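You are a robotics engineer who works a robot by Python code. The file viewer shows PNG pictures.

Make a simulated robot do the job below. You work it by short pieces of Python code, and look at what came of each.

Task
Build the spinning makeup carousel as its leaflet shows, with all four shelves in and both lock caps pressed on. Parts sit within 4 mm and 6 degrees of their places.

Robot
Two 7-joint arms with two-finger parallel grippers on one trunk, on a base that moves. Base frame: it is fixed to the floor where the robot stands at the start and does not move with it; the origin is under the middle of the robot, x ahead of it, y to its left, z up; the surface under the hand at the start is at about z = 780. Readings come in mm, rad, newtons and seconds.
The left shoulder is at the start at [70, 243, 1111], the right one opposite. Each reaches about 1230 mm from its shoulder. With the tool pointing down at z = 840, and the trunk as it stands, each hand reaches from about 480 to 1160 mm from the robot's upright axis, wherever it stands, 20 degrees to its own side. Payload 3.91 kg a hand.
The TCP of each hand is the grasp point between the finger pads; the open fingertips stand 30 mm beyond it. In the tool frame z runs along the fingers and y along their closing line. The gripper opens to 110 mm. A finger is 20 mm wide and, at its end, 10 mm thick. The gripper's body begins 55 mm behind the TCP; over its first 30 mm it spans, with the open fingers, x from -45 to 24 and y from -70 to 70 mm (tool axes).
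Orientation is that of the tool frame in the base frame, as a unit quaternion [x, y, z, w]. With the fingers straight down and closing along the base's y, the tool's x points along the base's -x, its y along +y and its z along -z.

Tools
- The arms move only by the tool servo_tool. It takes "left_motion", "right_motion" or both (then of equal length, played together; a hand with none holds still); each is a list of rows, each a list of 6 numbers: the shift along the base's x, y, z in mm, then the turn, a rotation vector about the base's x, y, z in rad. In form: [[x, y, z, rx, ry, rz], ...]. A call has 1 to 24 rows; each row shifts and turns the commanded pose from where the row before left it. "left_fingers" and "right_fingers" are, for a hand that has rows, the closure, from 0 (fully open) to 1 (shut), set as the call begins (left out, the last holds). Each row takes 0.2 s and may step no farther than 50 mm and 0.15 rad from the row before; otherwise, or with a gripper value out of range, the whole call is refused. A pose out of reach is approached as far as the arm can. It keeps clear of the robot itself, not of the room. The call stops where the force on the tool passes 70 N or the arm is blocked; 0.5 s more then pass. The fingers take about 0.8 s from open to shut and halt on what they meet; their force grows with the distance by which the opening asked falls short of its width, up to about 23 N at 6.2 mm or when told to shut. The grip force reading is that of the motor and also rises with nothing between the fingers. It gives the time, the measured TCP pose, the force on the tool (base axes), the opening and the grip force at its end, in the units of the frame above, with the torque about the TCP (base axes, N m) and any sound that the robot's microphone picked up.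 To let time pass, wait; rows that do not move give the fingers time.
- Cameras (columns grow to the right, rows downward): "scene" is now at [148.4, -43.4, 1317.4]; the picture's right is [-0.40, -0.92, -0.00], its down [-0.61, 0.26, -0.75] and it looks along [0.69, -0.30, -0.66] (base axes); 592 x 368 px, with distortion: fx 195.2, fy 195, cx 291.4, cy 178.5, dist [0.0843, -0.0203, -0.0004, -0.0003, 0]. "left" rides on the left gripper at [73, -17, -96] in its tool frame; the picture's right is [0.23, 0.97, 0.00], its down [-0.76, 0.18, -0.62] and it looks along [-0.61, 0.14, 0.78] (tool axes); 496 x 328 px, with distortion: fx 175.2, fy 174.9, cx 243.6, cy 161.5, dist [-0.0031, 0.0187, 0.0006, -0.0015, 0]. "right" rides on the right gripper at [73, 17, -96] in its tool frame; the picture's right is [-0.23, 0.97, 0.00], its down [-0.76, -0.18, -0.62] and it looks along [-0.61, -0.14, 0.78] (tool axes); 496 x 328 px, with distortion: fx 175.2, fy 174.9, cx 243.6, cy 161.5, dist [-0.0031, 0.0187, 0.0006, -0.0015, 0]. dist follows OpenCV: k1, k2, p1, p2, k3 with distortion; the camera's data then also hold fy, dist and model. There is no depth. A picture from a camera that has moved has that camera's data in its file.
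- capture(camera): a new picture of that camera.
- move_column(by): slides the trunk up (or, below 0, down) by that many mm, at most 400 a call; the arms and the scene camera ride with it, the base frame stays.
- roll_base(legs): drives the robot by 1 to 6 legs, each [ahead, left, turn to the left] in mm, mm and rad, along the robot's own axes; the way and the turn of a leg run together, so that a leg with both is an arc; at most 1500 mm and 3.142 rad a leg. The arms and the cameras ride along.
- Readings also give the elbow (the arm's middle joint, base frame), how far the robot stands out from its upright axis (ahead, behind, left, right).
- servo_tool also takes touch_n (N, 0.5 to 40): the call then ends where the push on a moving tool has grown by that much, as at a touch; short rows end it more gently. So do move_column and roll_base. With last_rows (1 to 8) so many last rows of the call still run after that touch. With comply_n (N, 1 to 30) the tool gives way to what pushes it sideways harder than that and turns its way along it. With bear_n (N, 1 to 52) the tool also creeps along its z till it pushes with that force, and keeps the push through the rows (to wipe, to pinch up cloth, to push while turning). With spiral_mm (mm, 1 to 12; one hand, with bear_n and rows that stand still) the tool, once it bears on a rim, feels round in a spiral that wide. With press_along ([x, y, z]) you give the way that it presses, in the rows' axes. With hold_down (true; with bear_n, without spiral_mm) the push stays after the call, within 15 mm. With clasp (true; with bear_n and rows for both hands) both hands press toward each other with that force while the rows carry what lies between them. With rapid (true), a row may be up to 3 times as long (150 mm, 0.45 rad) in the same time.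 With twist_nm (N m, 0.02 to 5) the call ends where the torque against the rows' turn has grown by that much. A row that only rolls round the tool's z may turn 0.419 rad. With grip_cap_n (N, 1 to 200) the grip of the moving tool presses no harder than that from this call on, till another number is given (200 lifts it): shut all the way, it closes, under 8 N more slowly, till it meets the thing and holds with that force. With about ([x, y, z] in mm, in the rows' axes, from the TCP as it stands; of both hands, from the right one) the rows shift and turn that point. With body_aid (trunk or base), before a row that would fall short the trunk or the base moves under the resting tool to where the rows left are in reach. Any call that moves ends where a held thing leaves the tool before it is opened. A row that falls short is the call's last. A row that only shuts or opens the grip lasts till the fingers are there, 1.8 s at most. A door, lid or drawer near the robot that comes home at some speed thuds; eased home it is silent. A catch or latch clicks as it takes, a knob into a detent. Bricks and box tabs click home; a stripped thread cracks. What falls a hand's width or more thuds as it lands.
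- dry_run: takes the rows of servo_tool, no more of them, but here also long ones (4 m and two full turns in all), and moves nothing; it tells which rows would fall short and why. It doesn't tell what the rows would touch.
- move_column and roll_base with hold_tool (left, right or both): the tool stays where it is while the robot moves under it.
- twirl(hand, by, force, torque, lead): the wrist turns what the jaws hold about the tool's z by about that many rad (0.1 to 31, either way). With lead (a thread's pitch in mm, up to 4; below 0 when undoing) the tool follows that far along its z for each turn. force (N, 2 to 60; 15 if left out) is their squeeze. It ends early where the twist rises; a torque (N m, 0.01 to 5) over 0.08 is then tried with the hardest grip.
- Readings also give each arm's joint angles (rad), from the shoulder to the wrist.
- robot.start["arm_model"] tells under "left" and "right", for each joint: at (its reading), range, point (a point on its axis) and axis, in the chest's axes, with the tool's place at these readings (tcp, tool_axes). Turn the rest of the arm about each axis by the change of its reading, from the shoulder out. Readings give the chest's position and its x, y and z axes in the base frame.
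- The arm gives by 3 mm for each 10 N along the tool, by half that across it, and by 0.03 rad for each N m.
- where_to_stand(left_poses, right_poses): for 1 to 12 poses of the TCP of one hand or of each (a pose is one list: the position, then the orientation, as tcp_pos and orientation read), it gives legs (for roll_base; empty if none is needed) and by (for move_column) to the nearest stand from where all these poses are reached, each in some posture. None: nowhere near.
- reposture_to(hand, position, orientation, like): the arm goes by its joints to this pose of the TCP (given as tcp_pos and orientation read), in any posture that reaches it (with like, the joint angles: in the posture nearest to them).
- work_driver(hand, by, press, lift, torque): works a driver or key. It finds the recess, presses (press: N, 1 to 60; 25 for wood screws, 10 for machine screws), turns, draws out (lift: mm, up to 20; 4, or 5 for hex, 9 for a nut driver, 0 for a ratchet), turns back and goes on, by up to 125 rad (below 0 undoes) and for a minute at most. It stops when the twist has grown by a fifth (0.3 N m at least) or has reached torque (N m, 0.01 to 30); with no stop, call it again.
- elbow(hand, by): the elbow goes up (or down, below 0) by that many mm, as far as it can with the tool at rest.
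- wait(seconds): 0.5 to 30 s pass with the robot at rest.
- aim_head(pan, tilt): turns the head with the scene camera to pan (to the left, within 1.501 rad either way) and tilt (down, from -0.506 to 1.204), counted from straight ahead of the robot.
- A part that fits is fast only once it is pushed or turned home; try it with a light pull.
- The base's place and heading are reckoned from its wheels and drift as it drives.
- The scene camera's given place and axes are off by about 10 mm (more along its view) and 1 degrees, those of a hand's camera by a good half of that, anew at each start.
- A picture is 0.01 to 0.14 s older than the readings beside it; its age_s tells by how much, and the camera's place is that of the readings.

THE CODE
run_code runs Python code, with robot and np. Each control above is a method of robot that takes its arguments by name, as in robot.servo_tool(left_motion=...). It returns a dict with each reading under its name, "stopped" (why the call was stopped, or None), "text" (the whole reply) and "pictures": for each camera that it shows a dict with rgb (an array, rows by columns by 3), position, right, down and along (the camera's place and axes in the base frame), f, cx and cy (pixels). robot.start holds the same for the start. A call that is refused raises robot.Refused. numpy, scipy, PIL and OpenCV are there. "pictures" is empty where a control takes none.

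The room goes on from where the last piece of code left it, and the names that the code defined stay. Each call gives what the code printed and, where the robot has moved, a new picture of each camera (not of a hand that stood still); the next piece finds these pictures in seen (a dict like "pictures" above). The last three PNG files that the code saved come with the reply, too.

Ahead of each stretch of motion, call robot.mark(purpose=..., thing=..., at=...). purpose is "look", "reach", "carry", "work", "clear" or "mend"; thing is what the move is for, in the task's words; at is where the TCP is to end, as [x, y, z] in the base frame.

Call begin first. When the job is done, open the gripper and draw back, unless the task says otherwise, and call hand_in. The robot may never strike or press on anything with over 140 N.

Request:
begin()

```text
The code runs in /workdir/runs/start0.
t: 0.0
left_tcp_pos: [769.7, -37.5, 1116.5]
left_orientation: [-0.001, 1.0, 0.001, -0.001]
left_force: [0.0, 0.4, 0.3]
left_moment: [-0.02, 0.06, 0.0]
left_gripper_width: 109.9
left_grip_force: 0.1
left_joint angles: [1.642, 0.379, -1.281, 1.625, -1.491, 1.878, -1.873]
left_elbow: [585.8, 410.2, 1157.9]
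right_tcp_pos: [545.9, -699.9, 1067.8]
right_orientation: [0.001, 1.0, 0.0, 0.0]
right_force: [-0.2, -0.1, -0.1]
right_moment: [0.03, -0.02, 0.01]
right_gripper_width: 110.0
right_grip_force: 0.0
right_joint angles: [0.3, 1.993, -0.344, 1.894, 1.944, -1.422, 0.164]
right_elbow: [44.4, -742.4, 1321.2]
trunk travel left (down, up): [-556.0, 384.0]
robot x, y, heading: [-1.7, 2.1, 0.002]
stands out: [826.0, 270.0, 492.0, 831.0]
chest position: [9.5, -5.5, 1109.2]
chest axes: [[1.0, 0.0, -0.0079], [0.0, 1.0, 0.0041], [0.0079, -0.0041, 1.0]]
head pan, tilt: [-0.408, 0.714]
at 0 s; pictures: scene, right, left
```

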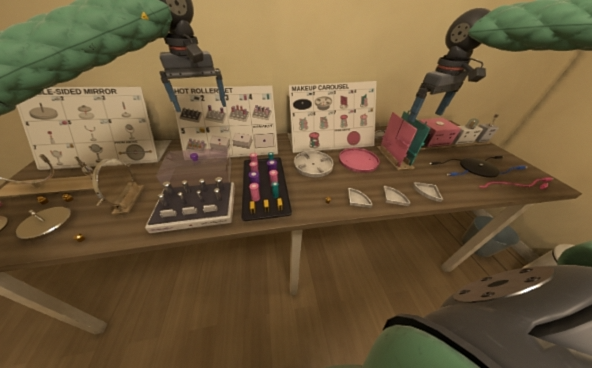

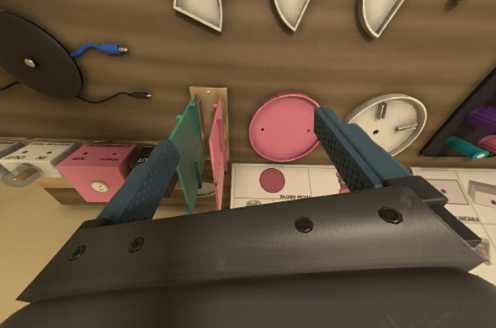

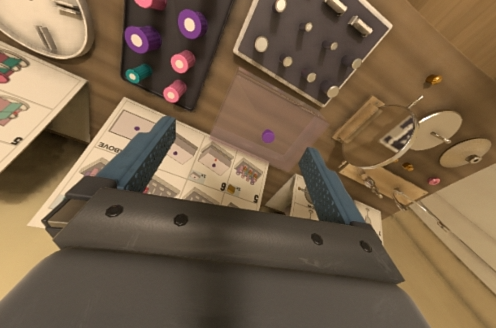

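```python
from PIL import Image
import cv2, os
print(os.getcwd())
print(robot.start.keys())
P=robot.start['pictures']
for k,v in P.items():
    print(k,{a:(b if a!='rgb' else b.shape) for a,b in v.items()})
def up(rgb,box,s,name):
    x0,y0,x1,y1=box
    im=Image.fromarray(rgb[y0:y1,x0:x1].astype(np.uint8)).resize((int((x1-x0)*s),int((y1-y0)*s)),Image.BICUBIC)
    im.save(name)
up(P['scene']['rgb'],(275,70,395,165),9,'a.png')
up(P['scene']['rgb'],(280,100,500,230),6,'b.png')
up(P['right']['rgb'],(0,0,496,328),3,'c.png')
print(robot.start['arm_model'])
```

```text
/workdir/runs/start0
dict_keys(['stopped', 'text', 't', 'left_tcp_pos', 'left_orientation', 'left_force', 'left_moment', 'left_gripper_width', 'left_grip_force', 'left_joint angles', 'left_elbow', 'right_tcp_pos', 'right_orientation', 'right_force', 'right_moment', 'right_gripper_width', 'right_grip_force', 'right_joint angles', 'right_elbow', 'trunk travel left (down, up)', 'robot x, y, heading', 'stands out', 'chest position', 'chest axes', 'head pan, tilt', 'pictures', 'arm_model'])
scene {'position': array([ 148.4,  -43.4, 1317.4]), 'right': array([-3.970e-01, -9.178e-01, -6.000e-04]), 'down': array([-0.6066,  0.2629, -0.7503]), 'along': array([ 0.6888, -0.2974, -0.6611]), 'f': 195.2, 'cx': 291.4, 'cy': 178.5, 'fy': 195.0, 'dist': array([ 0.0843, -0.0203, -0.0004, -0.0003,  0.    ]), 'model': 'radial', 'age_s': 0.03, 'rgb': (368, 592, 3)}
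right {'position': array([ 475.8, -684.8, 1163.3]), 'right': array([0.2282, 0.9736, 0.0017]), 'down': array([ 0.7616, -0.1796,  0.6227]), 'along': array([ 0.6066, -0.1408, -0.7825]), 'f': 175.2, 'cx': 243.6, 'cy': 161.5, 'fy': 174.9, 'dist': array([-0.0031,  0.0187,  0.0006, -0.0015,  0.    ]), 'model': 'radial', 'age_s': 0.018, 'rgb': (328, 496, 3)}
left {'position': array([ 696.3,  -55. , 1212.8]), 'right': array([-0.2274,  0.9738,  0.0027]), 'down': array([0.7633, 0.1766, 0.6215]), 'along': array([ 0.6047,  0.1435, -0.7834]), 'f': 175.2, 'cx': 243.6, 'cy': 161.5, 'fy': 174.9, 'dist': array([-0.0031,  0.0187,  0.0006, -0.0015,  0.    ]), 'model': 'radial', 'age_s': 0.029, 'rgb': (328, 496, 3)}
{'left': {'at': [1.64183, 0.37839, -1.28037, 1.62543, -1.48981, 1.8778, -1.87256], 'range': [[-1.15192, 2.96706], [-0.40143, 2.56563], [-2.56563, 2.56563], [0.03491, 2.51327], [-2.86234, 2.86234], [-2.00713, 2.00713], [-3.00197, 3.00197]], 'point': [[61.3, 160.4, 0.6], [61.3, 247.1, 0.2], [211.6, 307.0, 11.8], [574.5, 414.0, 50.7], [654.1, 280.8, 104.0], [748.9, -27.4, 210.1], [749.7, -27.7, 155.1]], 'axis': [[0.0, -1.0, 0.0041], [-0.0788, 0.0041, 0.9969], [-0.9264, -0.3697, -0.0717], [0.1809, -0.27, -0.9457], [-0.2791, 0.9079, -0.3126], [0.9546, 0.2976, 0.0121], [-0.0148, 0.0069, 0.9999]], 'slides': [False, False, False, False, False, False, False], 'tcp': [751.7, -28.7, 20.1], 'tool_axes': [[-0.9999, -0.0004, -0.0148], [-0.0003, 1.0, -0.0069], [0.0148, -0.0069, -0.9999]]}, 'right': {'at': [0.2995, 1.99369, -0.34418, 1.89438, 1.94517, -1.42314, 0.16336], 'range': [[-1.15192, 2.96706], [-0.40143, 2.56563], [-2.56563, 2.56563], [0.03491, 2.51327], [-2.86234, 2.86234], [-2.00713, 2.00713], [-3.00197, 3.00197]], 'point': [[61.3, -151.3, 1.8], [61.2, -237.9, 2.2], [41.1, -385.6, 66.3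], [30.8, -735.4, 215.5], [194.5, -743.8, 208.0], [526.6, -690.1, 162.9], [527.4, -690.5, 107.9]], 'axis': [[0.0, -1.0, 0.0041], [-0.9532, -0.0012, -0.3025], [-0.1242, -0.9103, 0.395], [0.0619, 0.3902, 0.9187], [0.9784, 0.1581, -0.1331], [0.1609, -0.9869, 0.0103], [0.0156, -0.0079, -0.9998]], 'slides': [False, False, False, False, False, False, False], 'tcp': [529.6, -691.6, -27.1], 'tool_axes': [[-0.9999, 0.0016, -0.0156], [0.0017, 1.0, -0.0078], [0.0156, -0.0079, -0.9998]]}}
at 0 s; pictures: a.png, b.png, c.png
```

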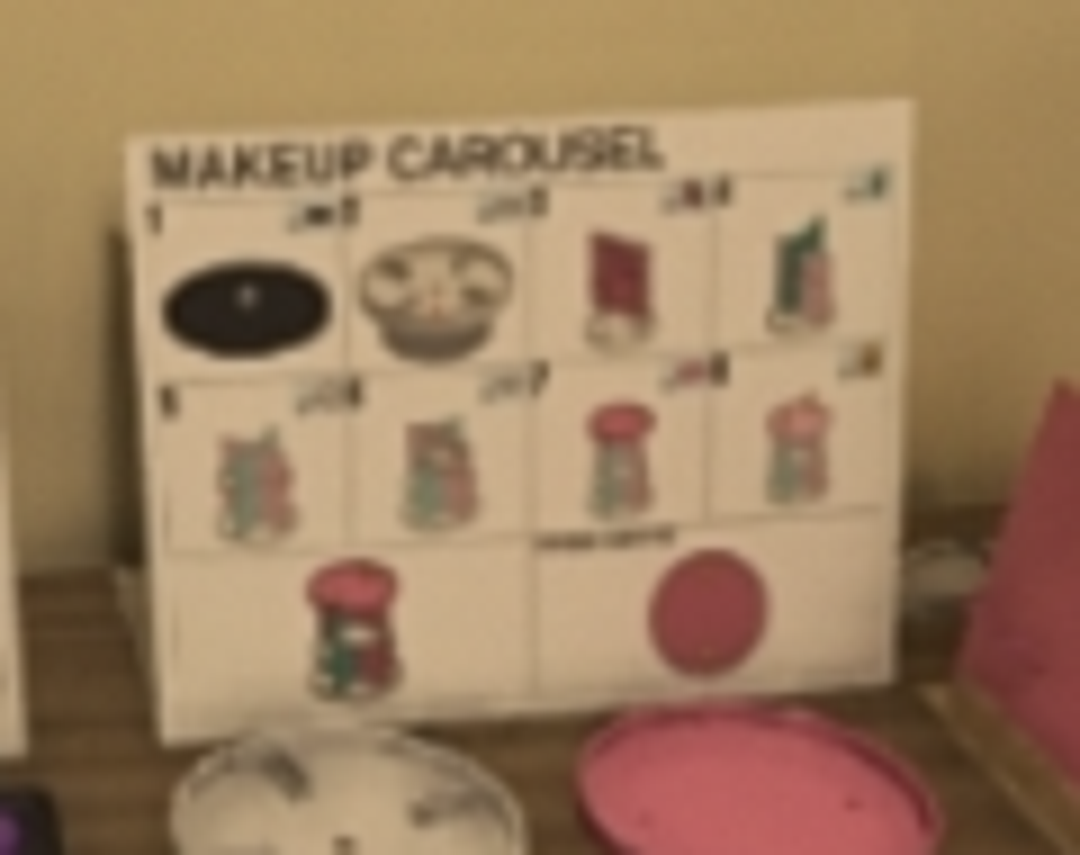

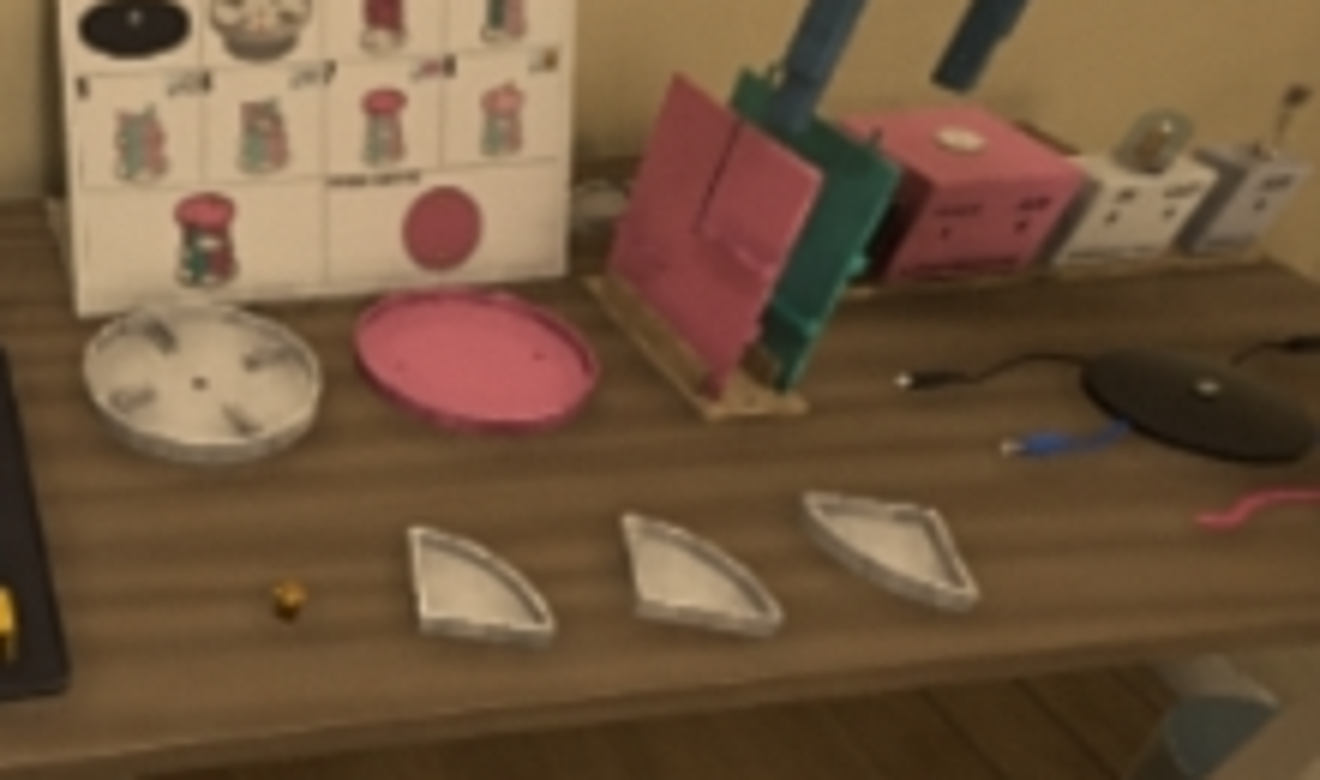

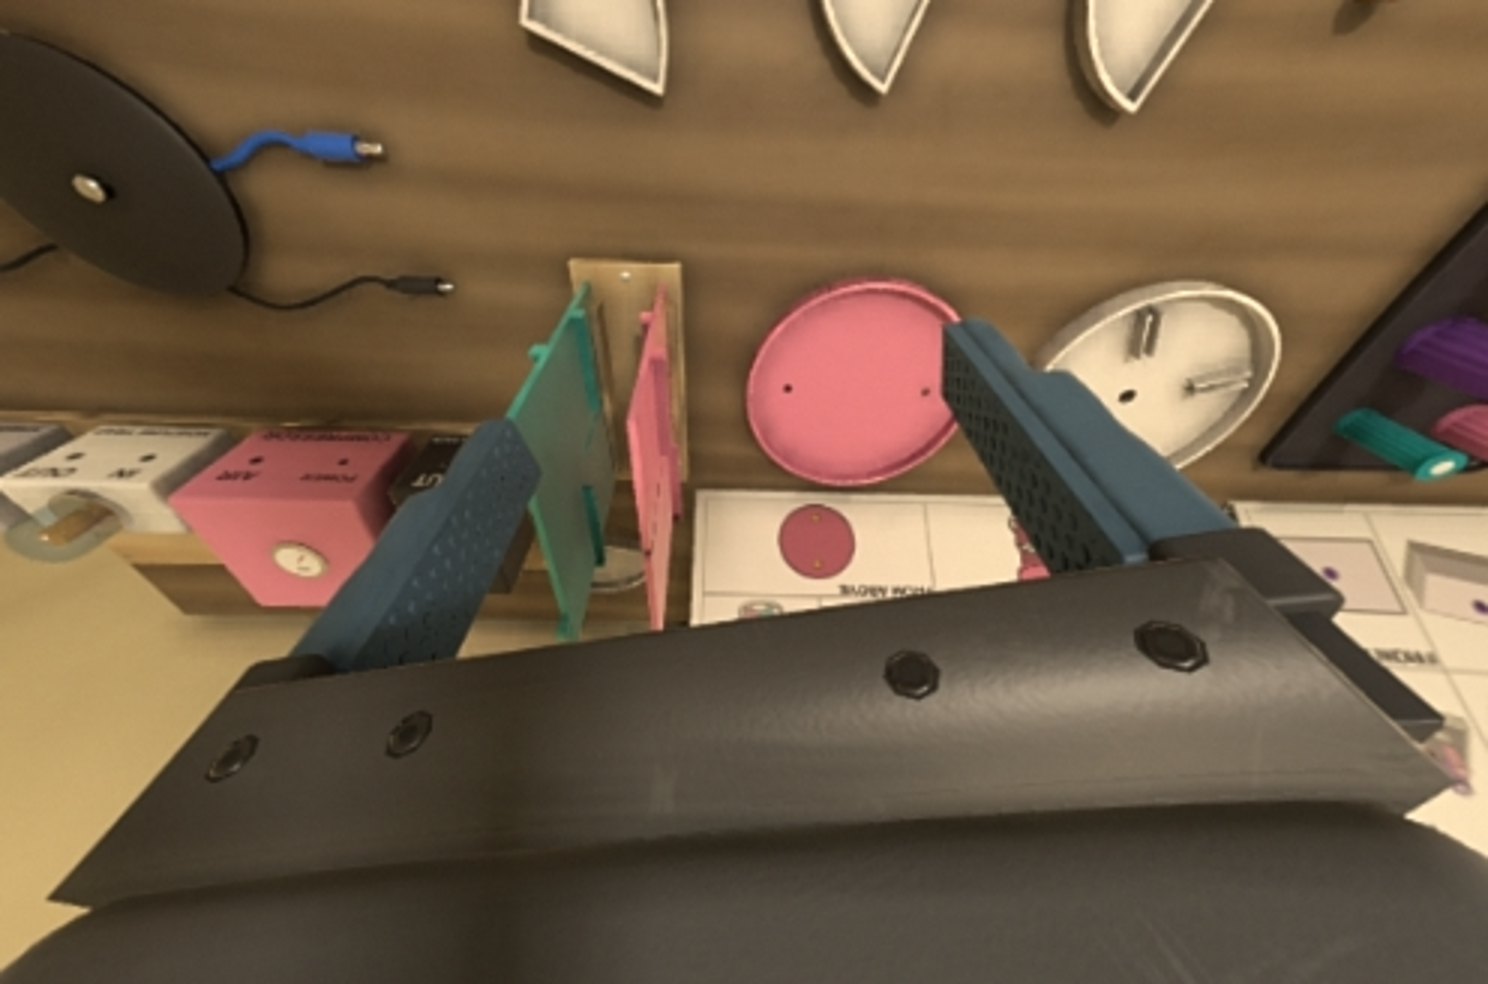

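```python
from scipy.spatial.transform import Rotation as Rot
def Kof(p): return np.array([[p['f'],0,p['cx']],[0,p.get('fy',p['f']),p['cy']],[0,0,1.]])
def Rof(p): return np.array([p['right'],p['down'],p['along']],float)
def ray(p,uv):
    uv=np.atleast_2d(np.array(uv,float))
    n=cv2.undistortPoints(uv.reshape(-1,1,2),Kof(p),np.array(p['dist'],float)).reshape(-1,2)
    d=np.c_[n,np.ones(len(n))]@Rof(p)
    return d/np.linalg.norm(d,axis=1)[:,None]
def onz(p,uv,z):
    d=ray(p,uv); o=np.array(p['position'],float)
    return o+d*((z-o[2])/d[:,2])[:,None]
def proj(p,X):
    X=np.atleast_2d(np.array(X,float))
    c=(X-np.array(p['position']))@Rof(p).T
    x=c[:,0]/c[:,2]; y=c[:,1]/c[:,2]; r2=x*x+y*y
    k1,k2,p1,p2,k3=p['dist']
    g=1+k1*r2+k2*r2**2+k3*r2**3
    xd=x*g+2*p1*x*y+p2*(r2+2*x*x); yd=y*g+p1*(r2+2*y*y)+2*p2*x*y
    return np.c_[p['f']*xd+p['cx'],p.get('fy',p['f'])*yd+p['cy']]
def tri(obs):
    A=np.zeros((3,3));b=np.zeros(3)
    for p,uv in obs:
        d=ray(p,uv)[0]; M=np.eye(3)-np.outer(d,d); A+=M; b+=M@np.array(p['position'])
    X=np.linalg.solve(A,b)
    return X,[np.round(proj(p,X)[0]-np.array(uv),1) for p,uv in obs]
def cap(cam,n=6):
    ps=[robot.capture(camera=cam)['pictures'][cam] for i in range(n)]
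    p=dict(ps[-1]); p['rgb']=np.mean([q['rgb'].astype(float) for q in ps],0)
    return p
def up(rgb,box,s,name,gain=1.0,grid=True,sharp=0):
    x0,y0,x1,y1=box
    a=np.clip(rgb[y0:y1,x0:x1].astype(np.float32)*gain,0,255)
    a=cv2.resize(a,(int((x1-x0)*s),int((y1-y0)*s)),interpolation=cv2.INTER_CUBIC)
    if sharp: a=a+sharp*(a-cv2.GaussianBlur(a,(0,0),s*1.0))
    a=np.clip(a,0,255).astype(np.uint8).copy()
    if grid:
        st=10 if s>=5 else (20 if s>=3 else 50)
        for x in range((x0//st+1)*st,x1,st):
            X=int((x-x0+.5)*s); cv2.line(a,(X,0),(X,8),(0,255,255),1); cv2.putText(a,str(x),(X-12,20),0,.38,(0,255,255),1)
        for y in range((y0//st+1)*st,y1,st):
            Y=int((y-y0+.5)*s); cv2.line(a,(0,Y),(8,Y),(0,255,255),1); cv2.putText(a,str(y),(10,Y+4),0,.38,(0,255,255),1)
    Image.fromarray(a).save(name); return a
def ortho(p,xr,yr,z,s,name,gain=1.2):
    # top view: up = +x, left = +y
    xs=np.arange(xr[1],xr[0],-1/s); ys=np.arange(yr[1],yr[0],-1/s)
    XX,YY=np.meshgrid(xs,ys,indexing='ij')
    uv=proj(p,np.c_[XX.ravel(),YY.ravel(),np.full(XX.size,z)]).astype(np.float32)
    a=cv2.remap(p['rgb'].astype(np.float32),uv[:,0].reshape(XX.shape),uv[:,1].reshape(XX.shape),cv2.INTER_CUBIC)
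    a=np.clip(a*gain,0,255).astype(np.uint8).copy()
    st=100 if s<1.5 else (50 if s<3 else (20 if s<5 else 10))
    for y in range((yr[0]//st+1)*st,yr[1],st):
        X=int((yr[1]-y)*s); cv2.line(a,(X,0),(X,8),(0,255,255),1); cv2.putText(a,str(y),(X-16,20),0,.38,(0,255,255),1)
    for x in range((xr[0]//st+1)*st,xr[1],st):
        Y=int((xr[1]-x)*s); cv2.line(a,(0,Y),(8,Y),(0,255,255),1); cv2.putText(a,str(x),(10,Y+4),0,.38,(0,255,255),1)
    Image.fromarray(a).save(name); return a
S0=cap('scene',10); R0=cap('right',8); L0=cap('left',8)
np.set_printoptions(suppress=True,precision=2,linewidth=150)
ortho(S0,(250,1100),(-1500,700),780,0.75,'a.png',1.5)
up(S0['rgb'],(0,130,160,260),8,'b.png',1.4,sharp=1)
up(S0['rgb'],(400,100,592,220),8,'c.png',1.5,sharp=1)
```

```text
at 0 s; pictures: a.png, b.png, c.png
```

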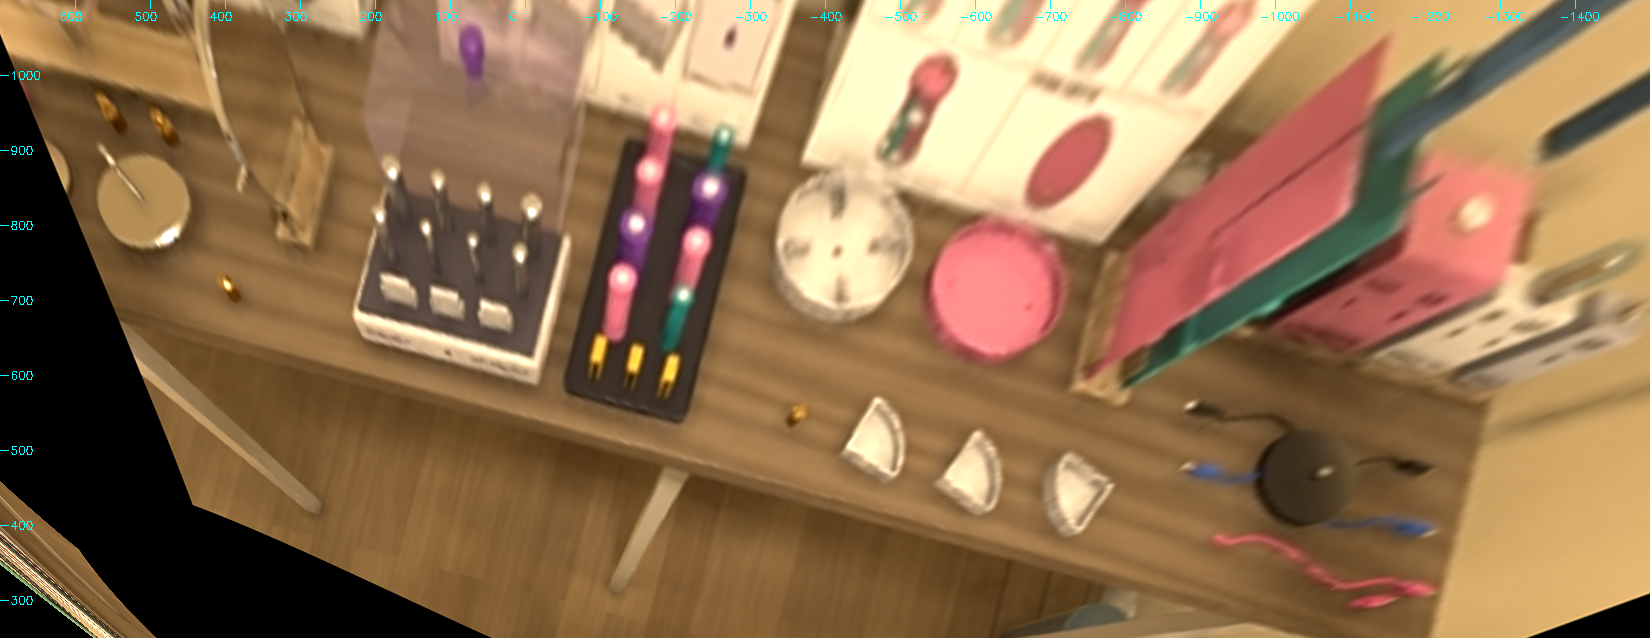

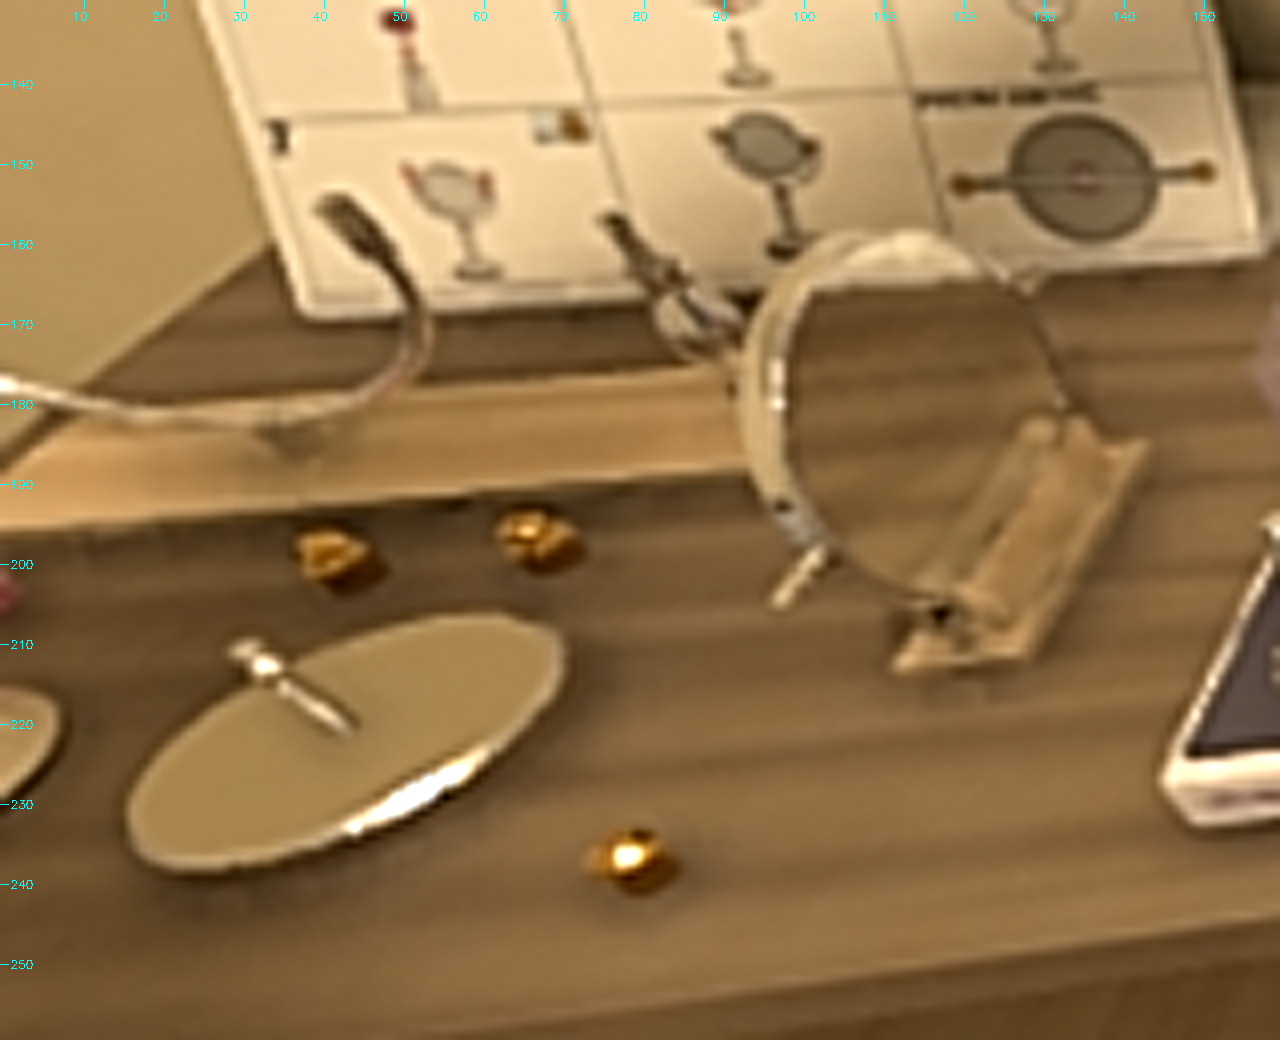

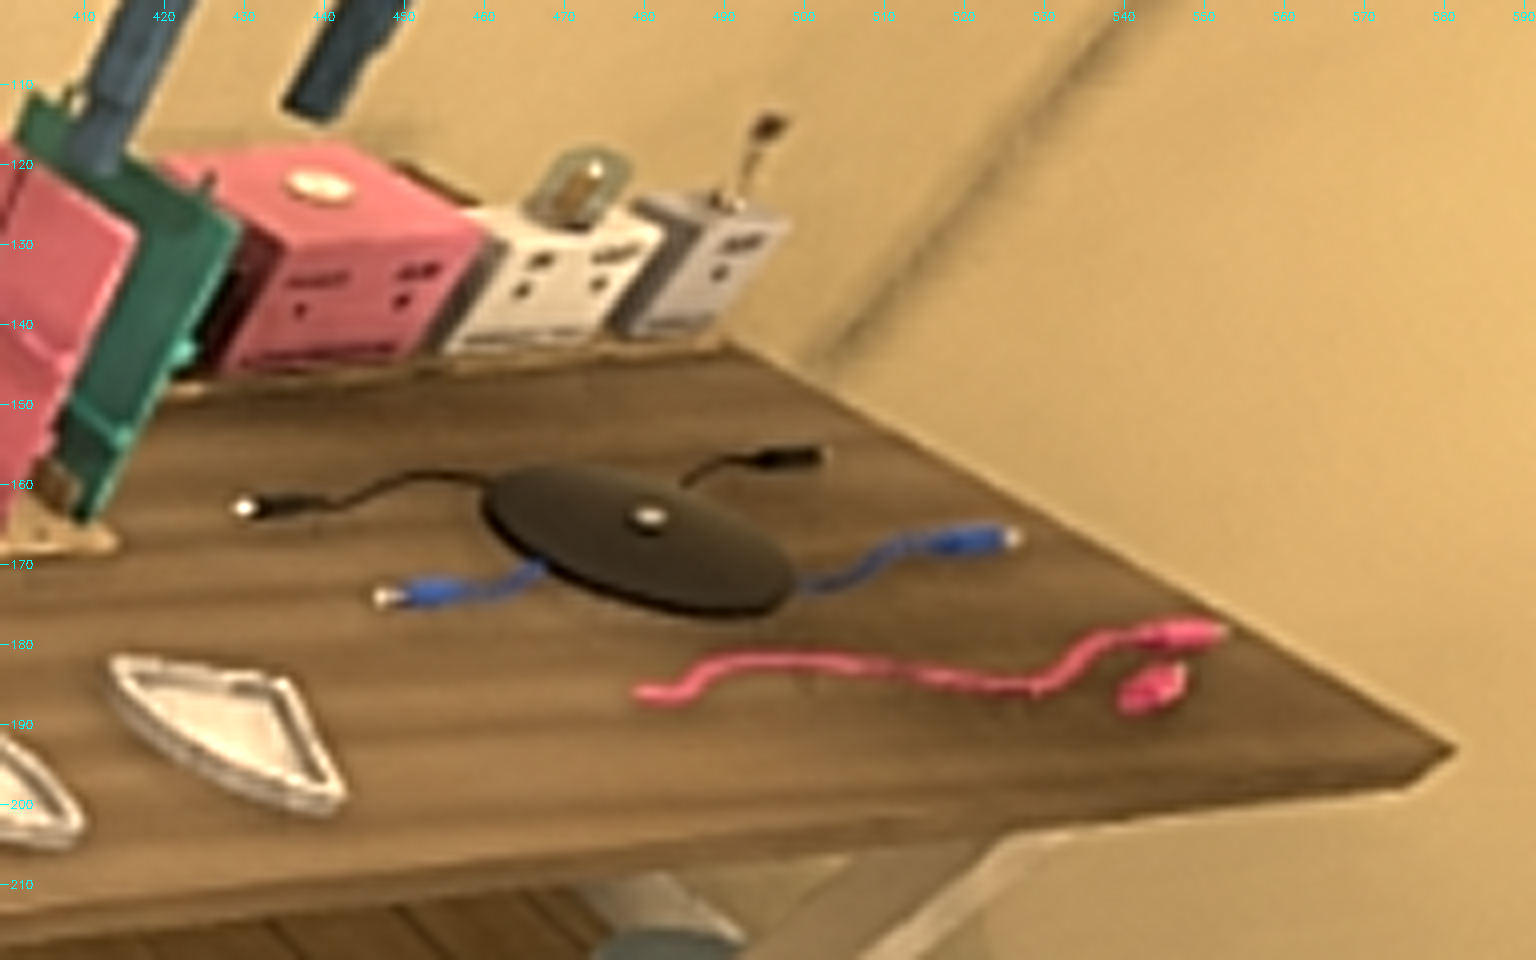

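```python
up(R0['rgb'],(150,70,290,220),8,'a.png',1.2,sharp=1)
up(S0['rgb'],(370,100,440,175),14,'b.png',1.5,sharp=1.5)
up(L0['rgb'],(330,50,496,220),7,'c.png',1.2,sharp=1)
```

```text
at 0 s; pictures: a.png, b.png, c.png
```

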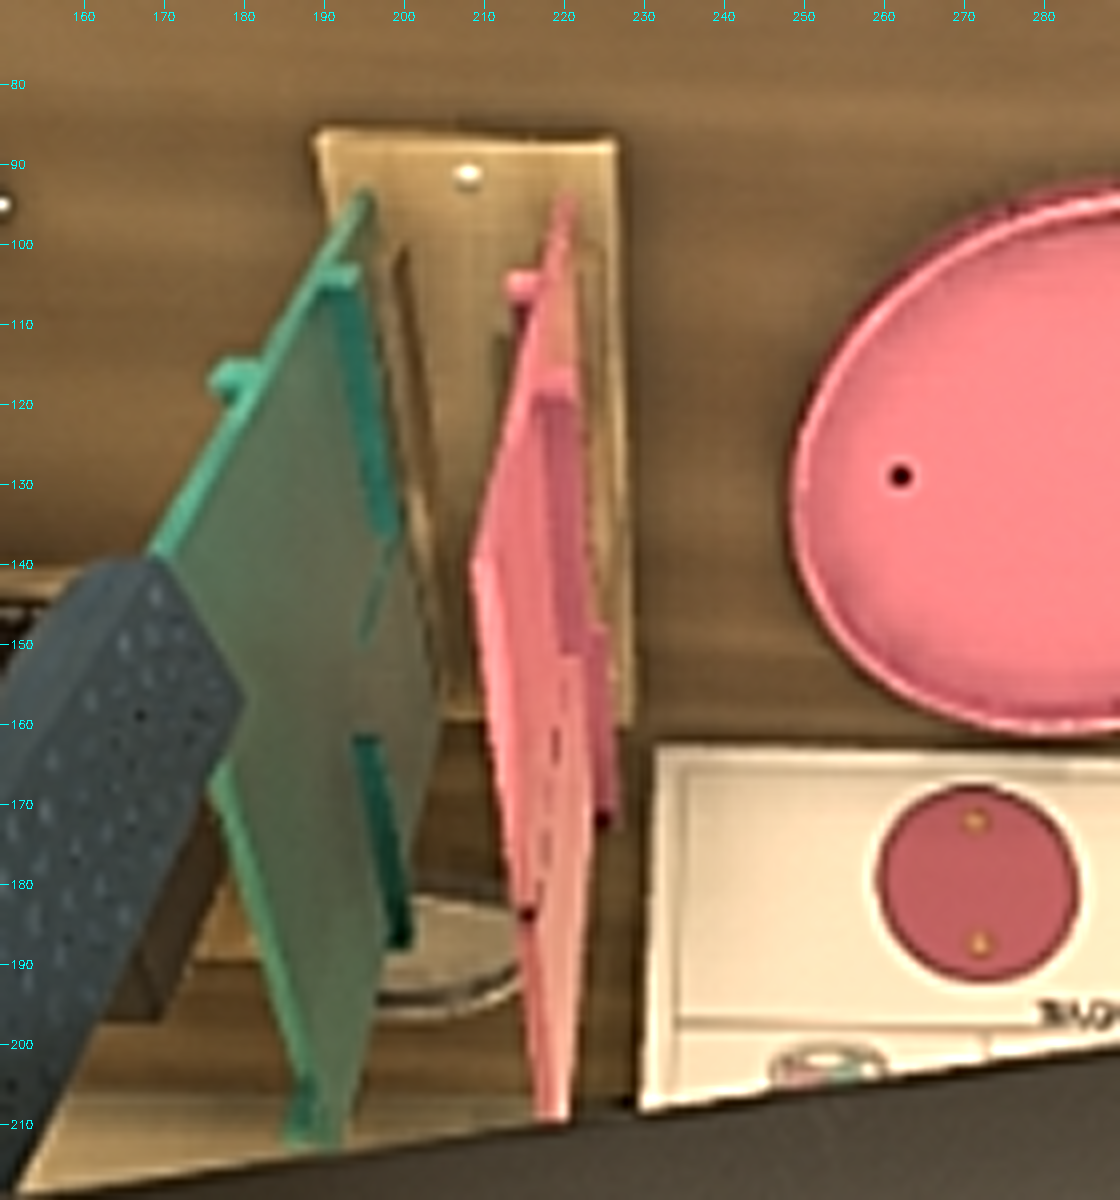

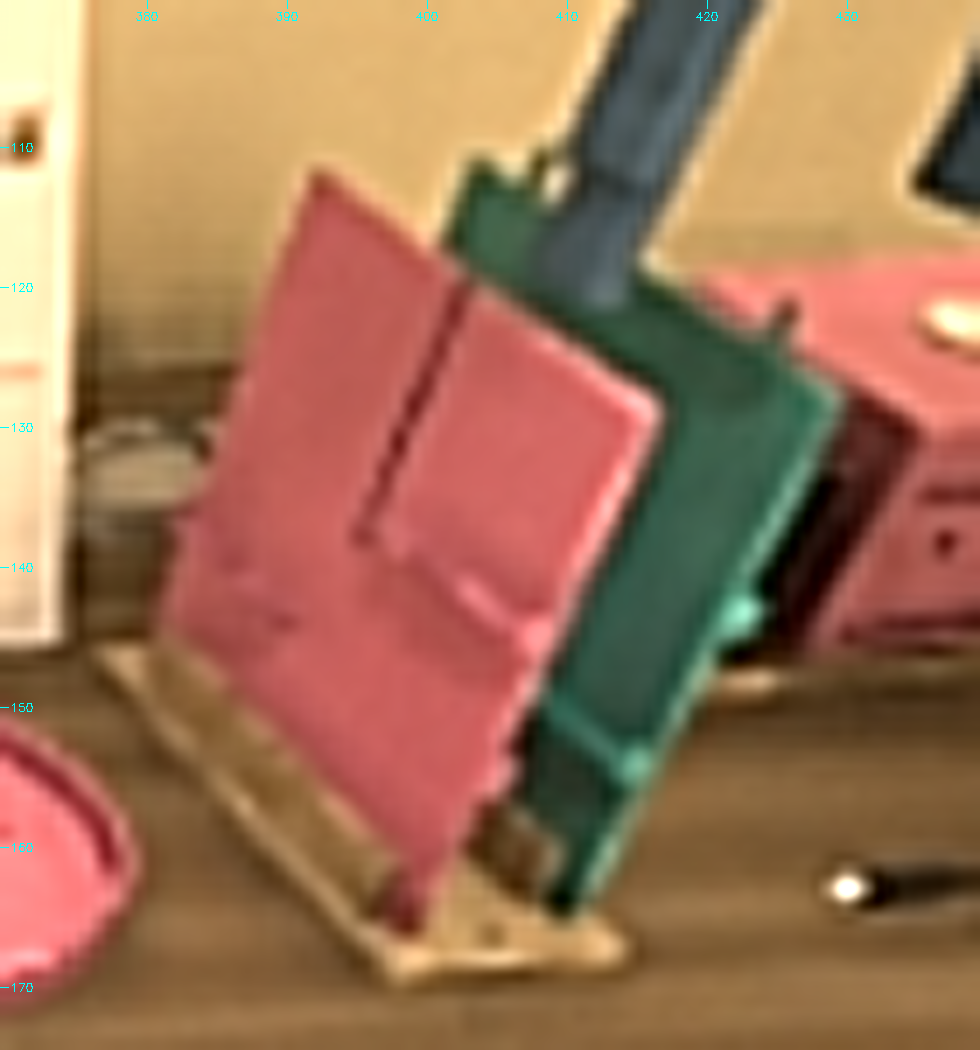

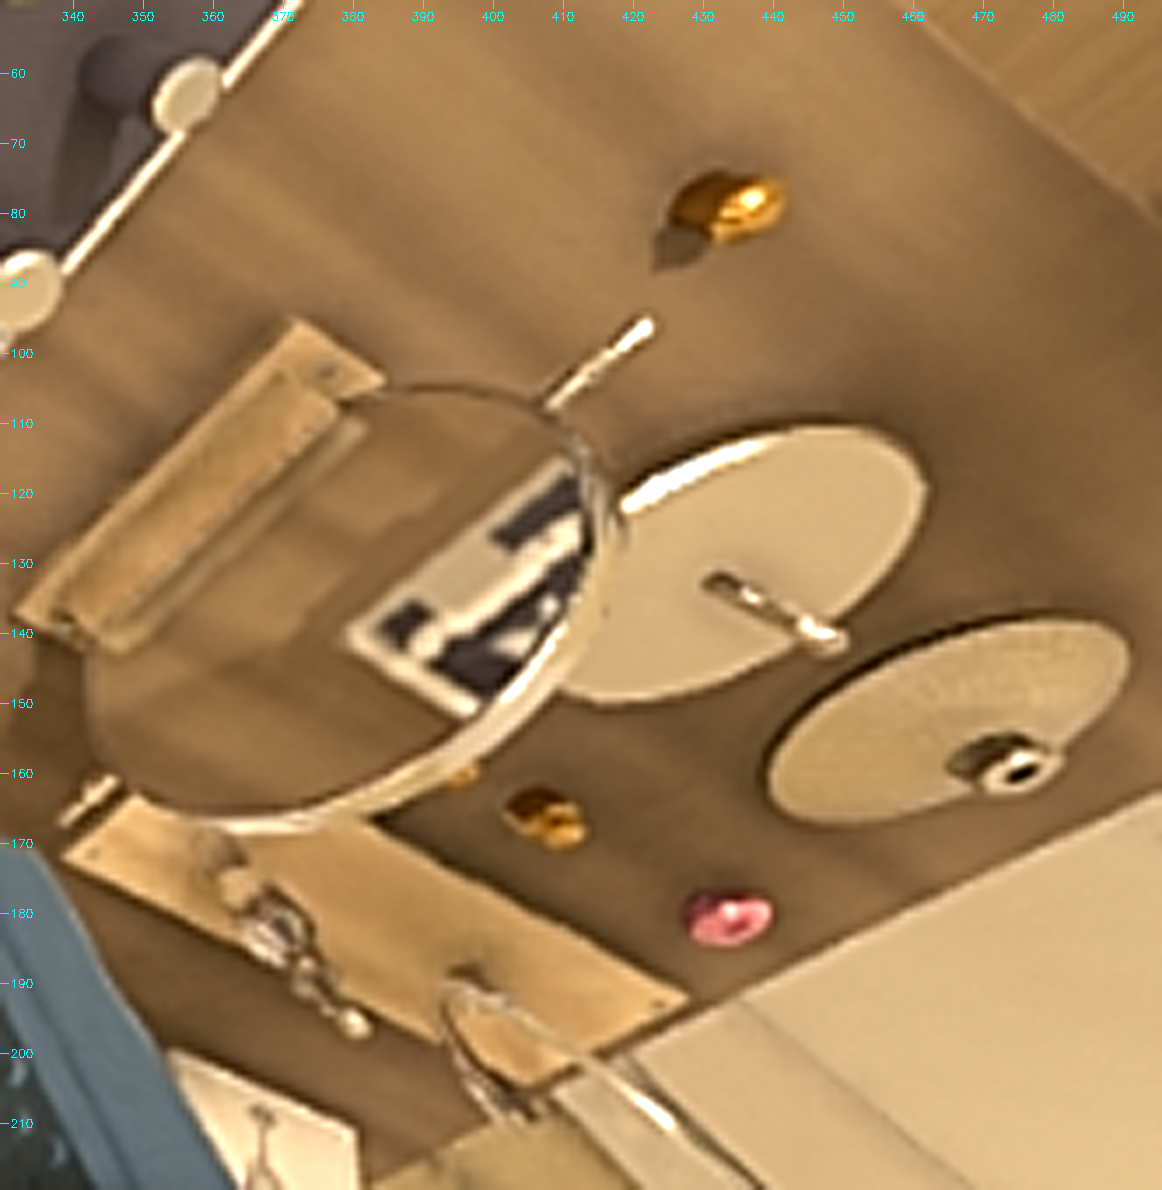

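```python
up(R0['rgb'],(240,80,440,200),7,'a.png',1.2,sharp=1)
up(L0['rgb'],(0,0,120,180),7,'b.png',1.2,sharp=1)
up(S0['rgb'],(285,75,385,180),12,'c.png',1.3,sharp=2)
```

```text
at 0 s; pictures: a.png, b.png, c.png
```

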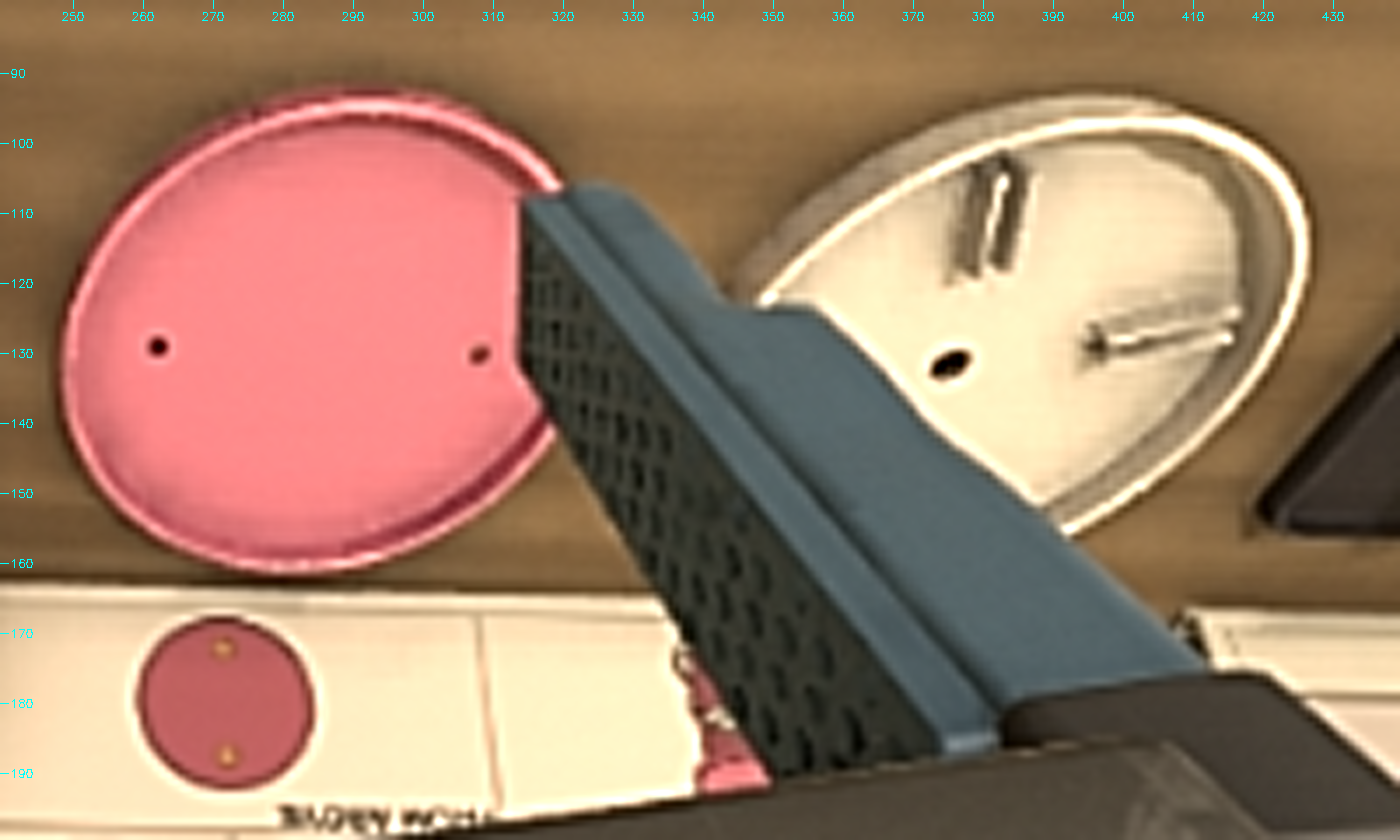

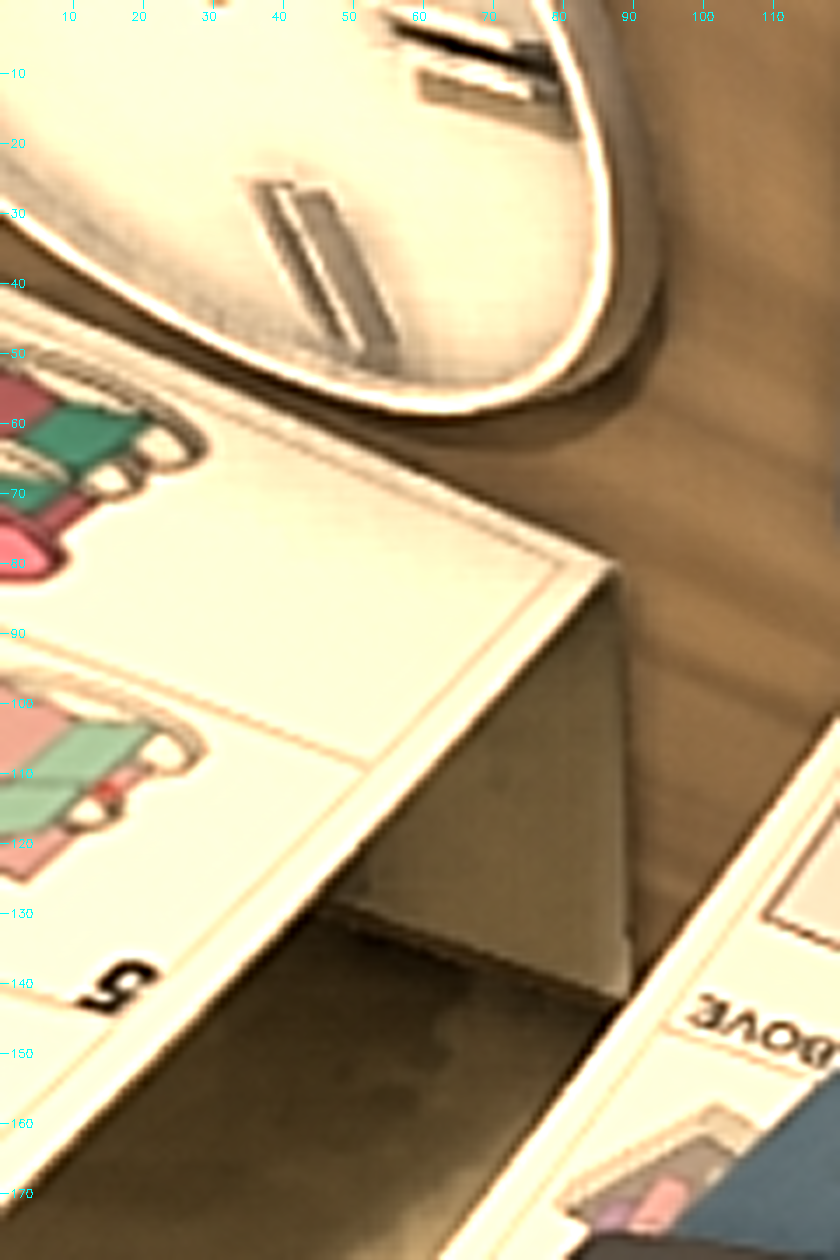

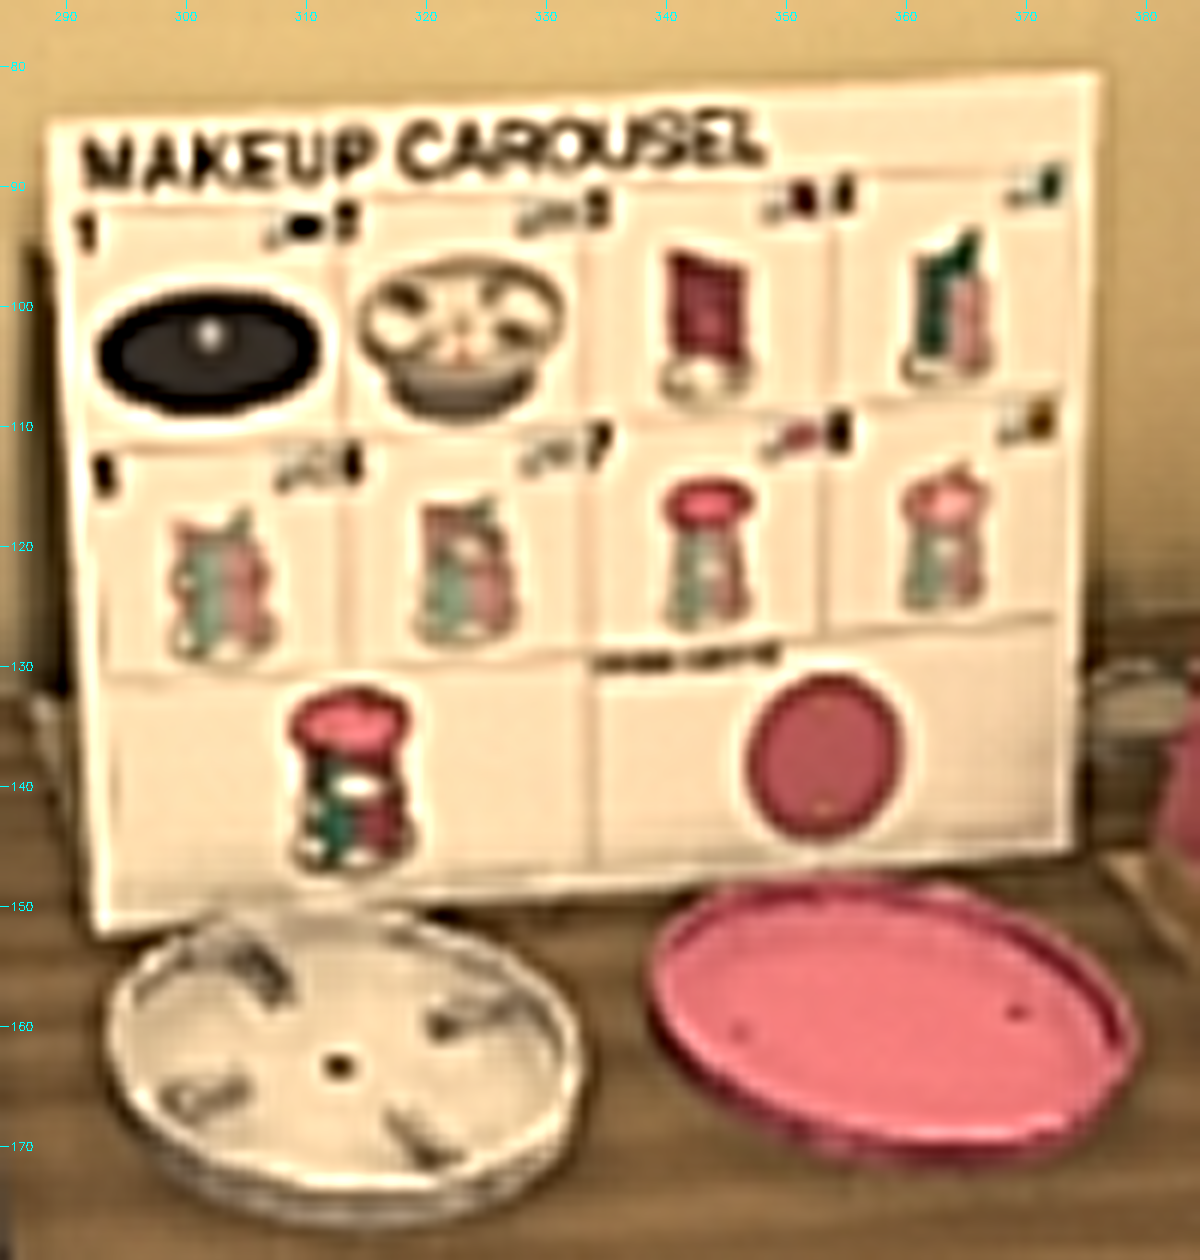

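```python
def T(name,*obs):
    X,e=tri(list(obs)); print(name,X,e); return X
T('pinkhole R',(S0,(369.2,158.8)),(R0,(262.1,129)))
T('pinkhole L',(S0,(346.2,160.5)),(R0,(308.1,130.2)))
T('white hole',(S0,(312.7,163.3)),(R0,(375.3,131.5)))
T('pink near top',(S0,(416.3,128.7)),(R0,(210,140)))
T('pink slot top',(S0,(402.8,119.8)),(R0,(215.3,183.7)))
T('pink near bot',(S0,(398.5,166)),(R0,(220.5,93.5)))
T('green near bot',(S0,(410,164.5)),(R0,(195.3,93.2)))
T('pink ledge hi',(S0,(407.8,144.8)),(R0,(219,117.5)))
T('green ledge hi',(S0,(422.5,143.2)),(R0,(178,117)))
T('green ledge lo',(S0,(414.7,153.8)),(R0,(192.5,104.3)))
T('rack corner L',(S0,(397.5,169.5)),(R0,(226.5,87)))
T('rack corner R',(S0,(414.3,167.8)),(R0,(189,86)))
T('pivot',(S0,(480.6,164)),(R0,(29.5,62)))
T('blackplug',(S0,(430,163)),(R0,(149,95.3)))
T('blueplug',(S0,(447,174)),(R0,(126,49.3)))
T('cap far',(S0,(78,236)),(L0,(437,78)))
print(onz(S0,[(328,200),(380,133)],790))
print(onz(R0,[(205,188)],790))
ortho(R0,(350,950),(-1150,-250),785,2,'a.png',1.2)
up(R0['rgb'],(0,0,160,120),8,'b.png',1.8,sharp=1)
```

```text
pinkhole R [ 697.74 -684.9   766.89] [array([0.8, 0.9]), array([1.1, 1.9])]
pinkhole L [ 724.01 -572.97  772.52] [array([0.6, 0.9]), array([0.9, 1.8])]
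white hole [ 759.44 -414.51  780.66] [array([0.4, 0.8]), array([0.7, 1.4])]
pink near top [ 597.86 -758.94  950.54] [array([1.3, 0.9]), array([2.4, 3.2])]
pink slot top [ 687.45 -784.56  944.54] [array([0.5, 0.7]), array([0.8, 1.7])]
pink near bot [ 590.81 -755.89  776.27] [array([2.2, 1.1]), array([3.1, 3.7])]
green near bot [ 577.56 -807.01  778.68] [array([2.6, 1. ]), array([3.8, 3.8])]
pink ledge hi [ 595.8  -751.95  883.36] [array([1.4, 0.8]), array([2.2, 2.9])]
green ledge hi [ 581.63 -818.68  881.45] [array([2.3, 0.8]), array([3.9, 3.7])]
green ledge lo [ 580.56 -802.86  834.89] [array([2.2, 0.9]), array([3.4, 3.5])]
rack corner L [ 580.83 -741.14  769.79] [array([1.8, 1. ]), array([2.5, 3.1])]
rack corner R [ 561.52 -817.44  769.55] [array([2.4, 0.8]), array([3.5, 3.4])]
pivot [  460.15 -1058.23   793.84] [array([ 4.2, -0.7]), array([11.9,  3.9])]
blackplug [ 560.25 -909.29  769.8 ] [array([2.8, 0.6]), array([4.6, 3.2])]
blueplug [ 475.62 -897.39  776.61] [array([3.6, 0.3]), array([6.9, 4.6])]
cap far [698.52 377.97 799.78] [array([1.5, 0.3]), array([1.7, 0.7])]
[[ 537.04 -355.44  790.  ]
 [ 849.22 -868.38  790.  ]]
[[ 839.91 -892.01  790.  ]]
at 0 s; pictures: a.png, b.png
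```

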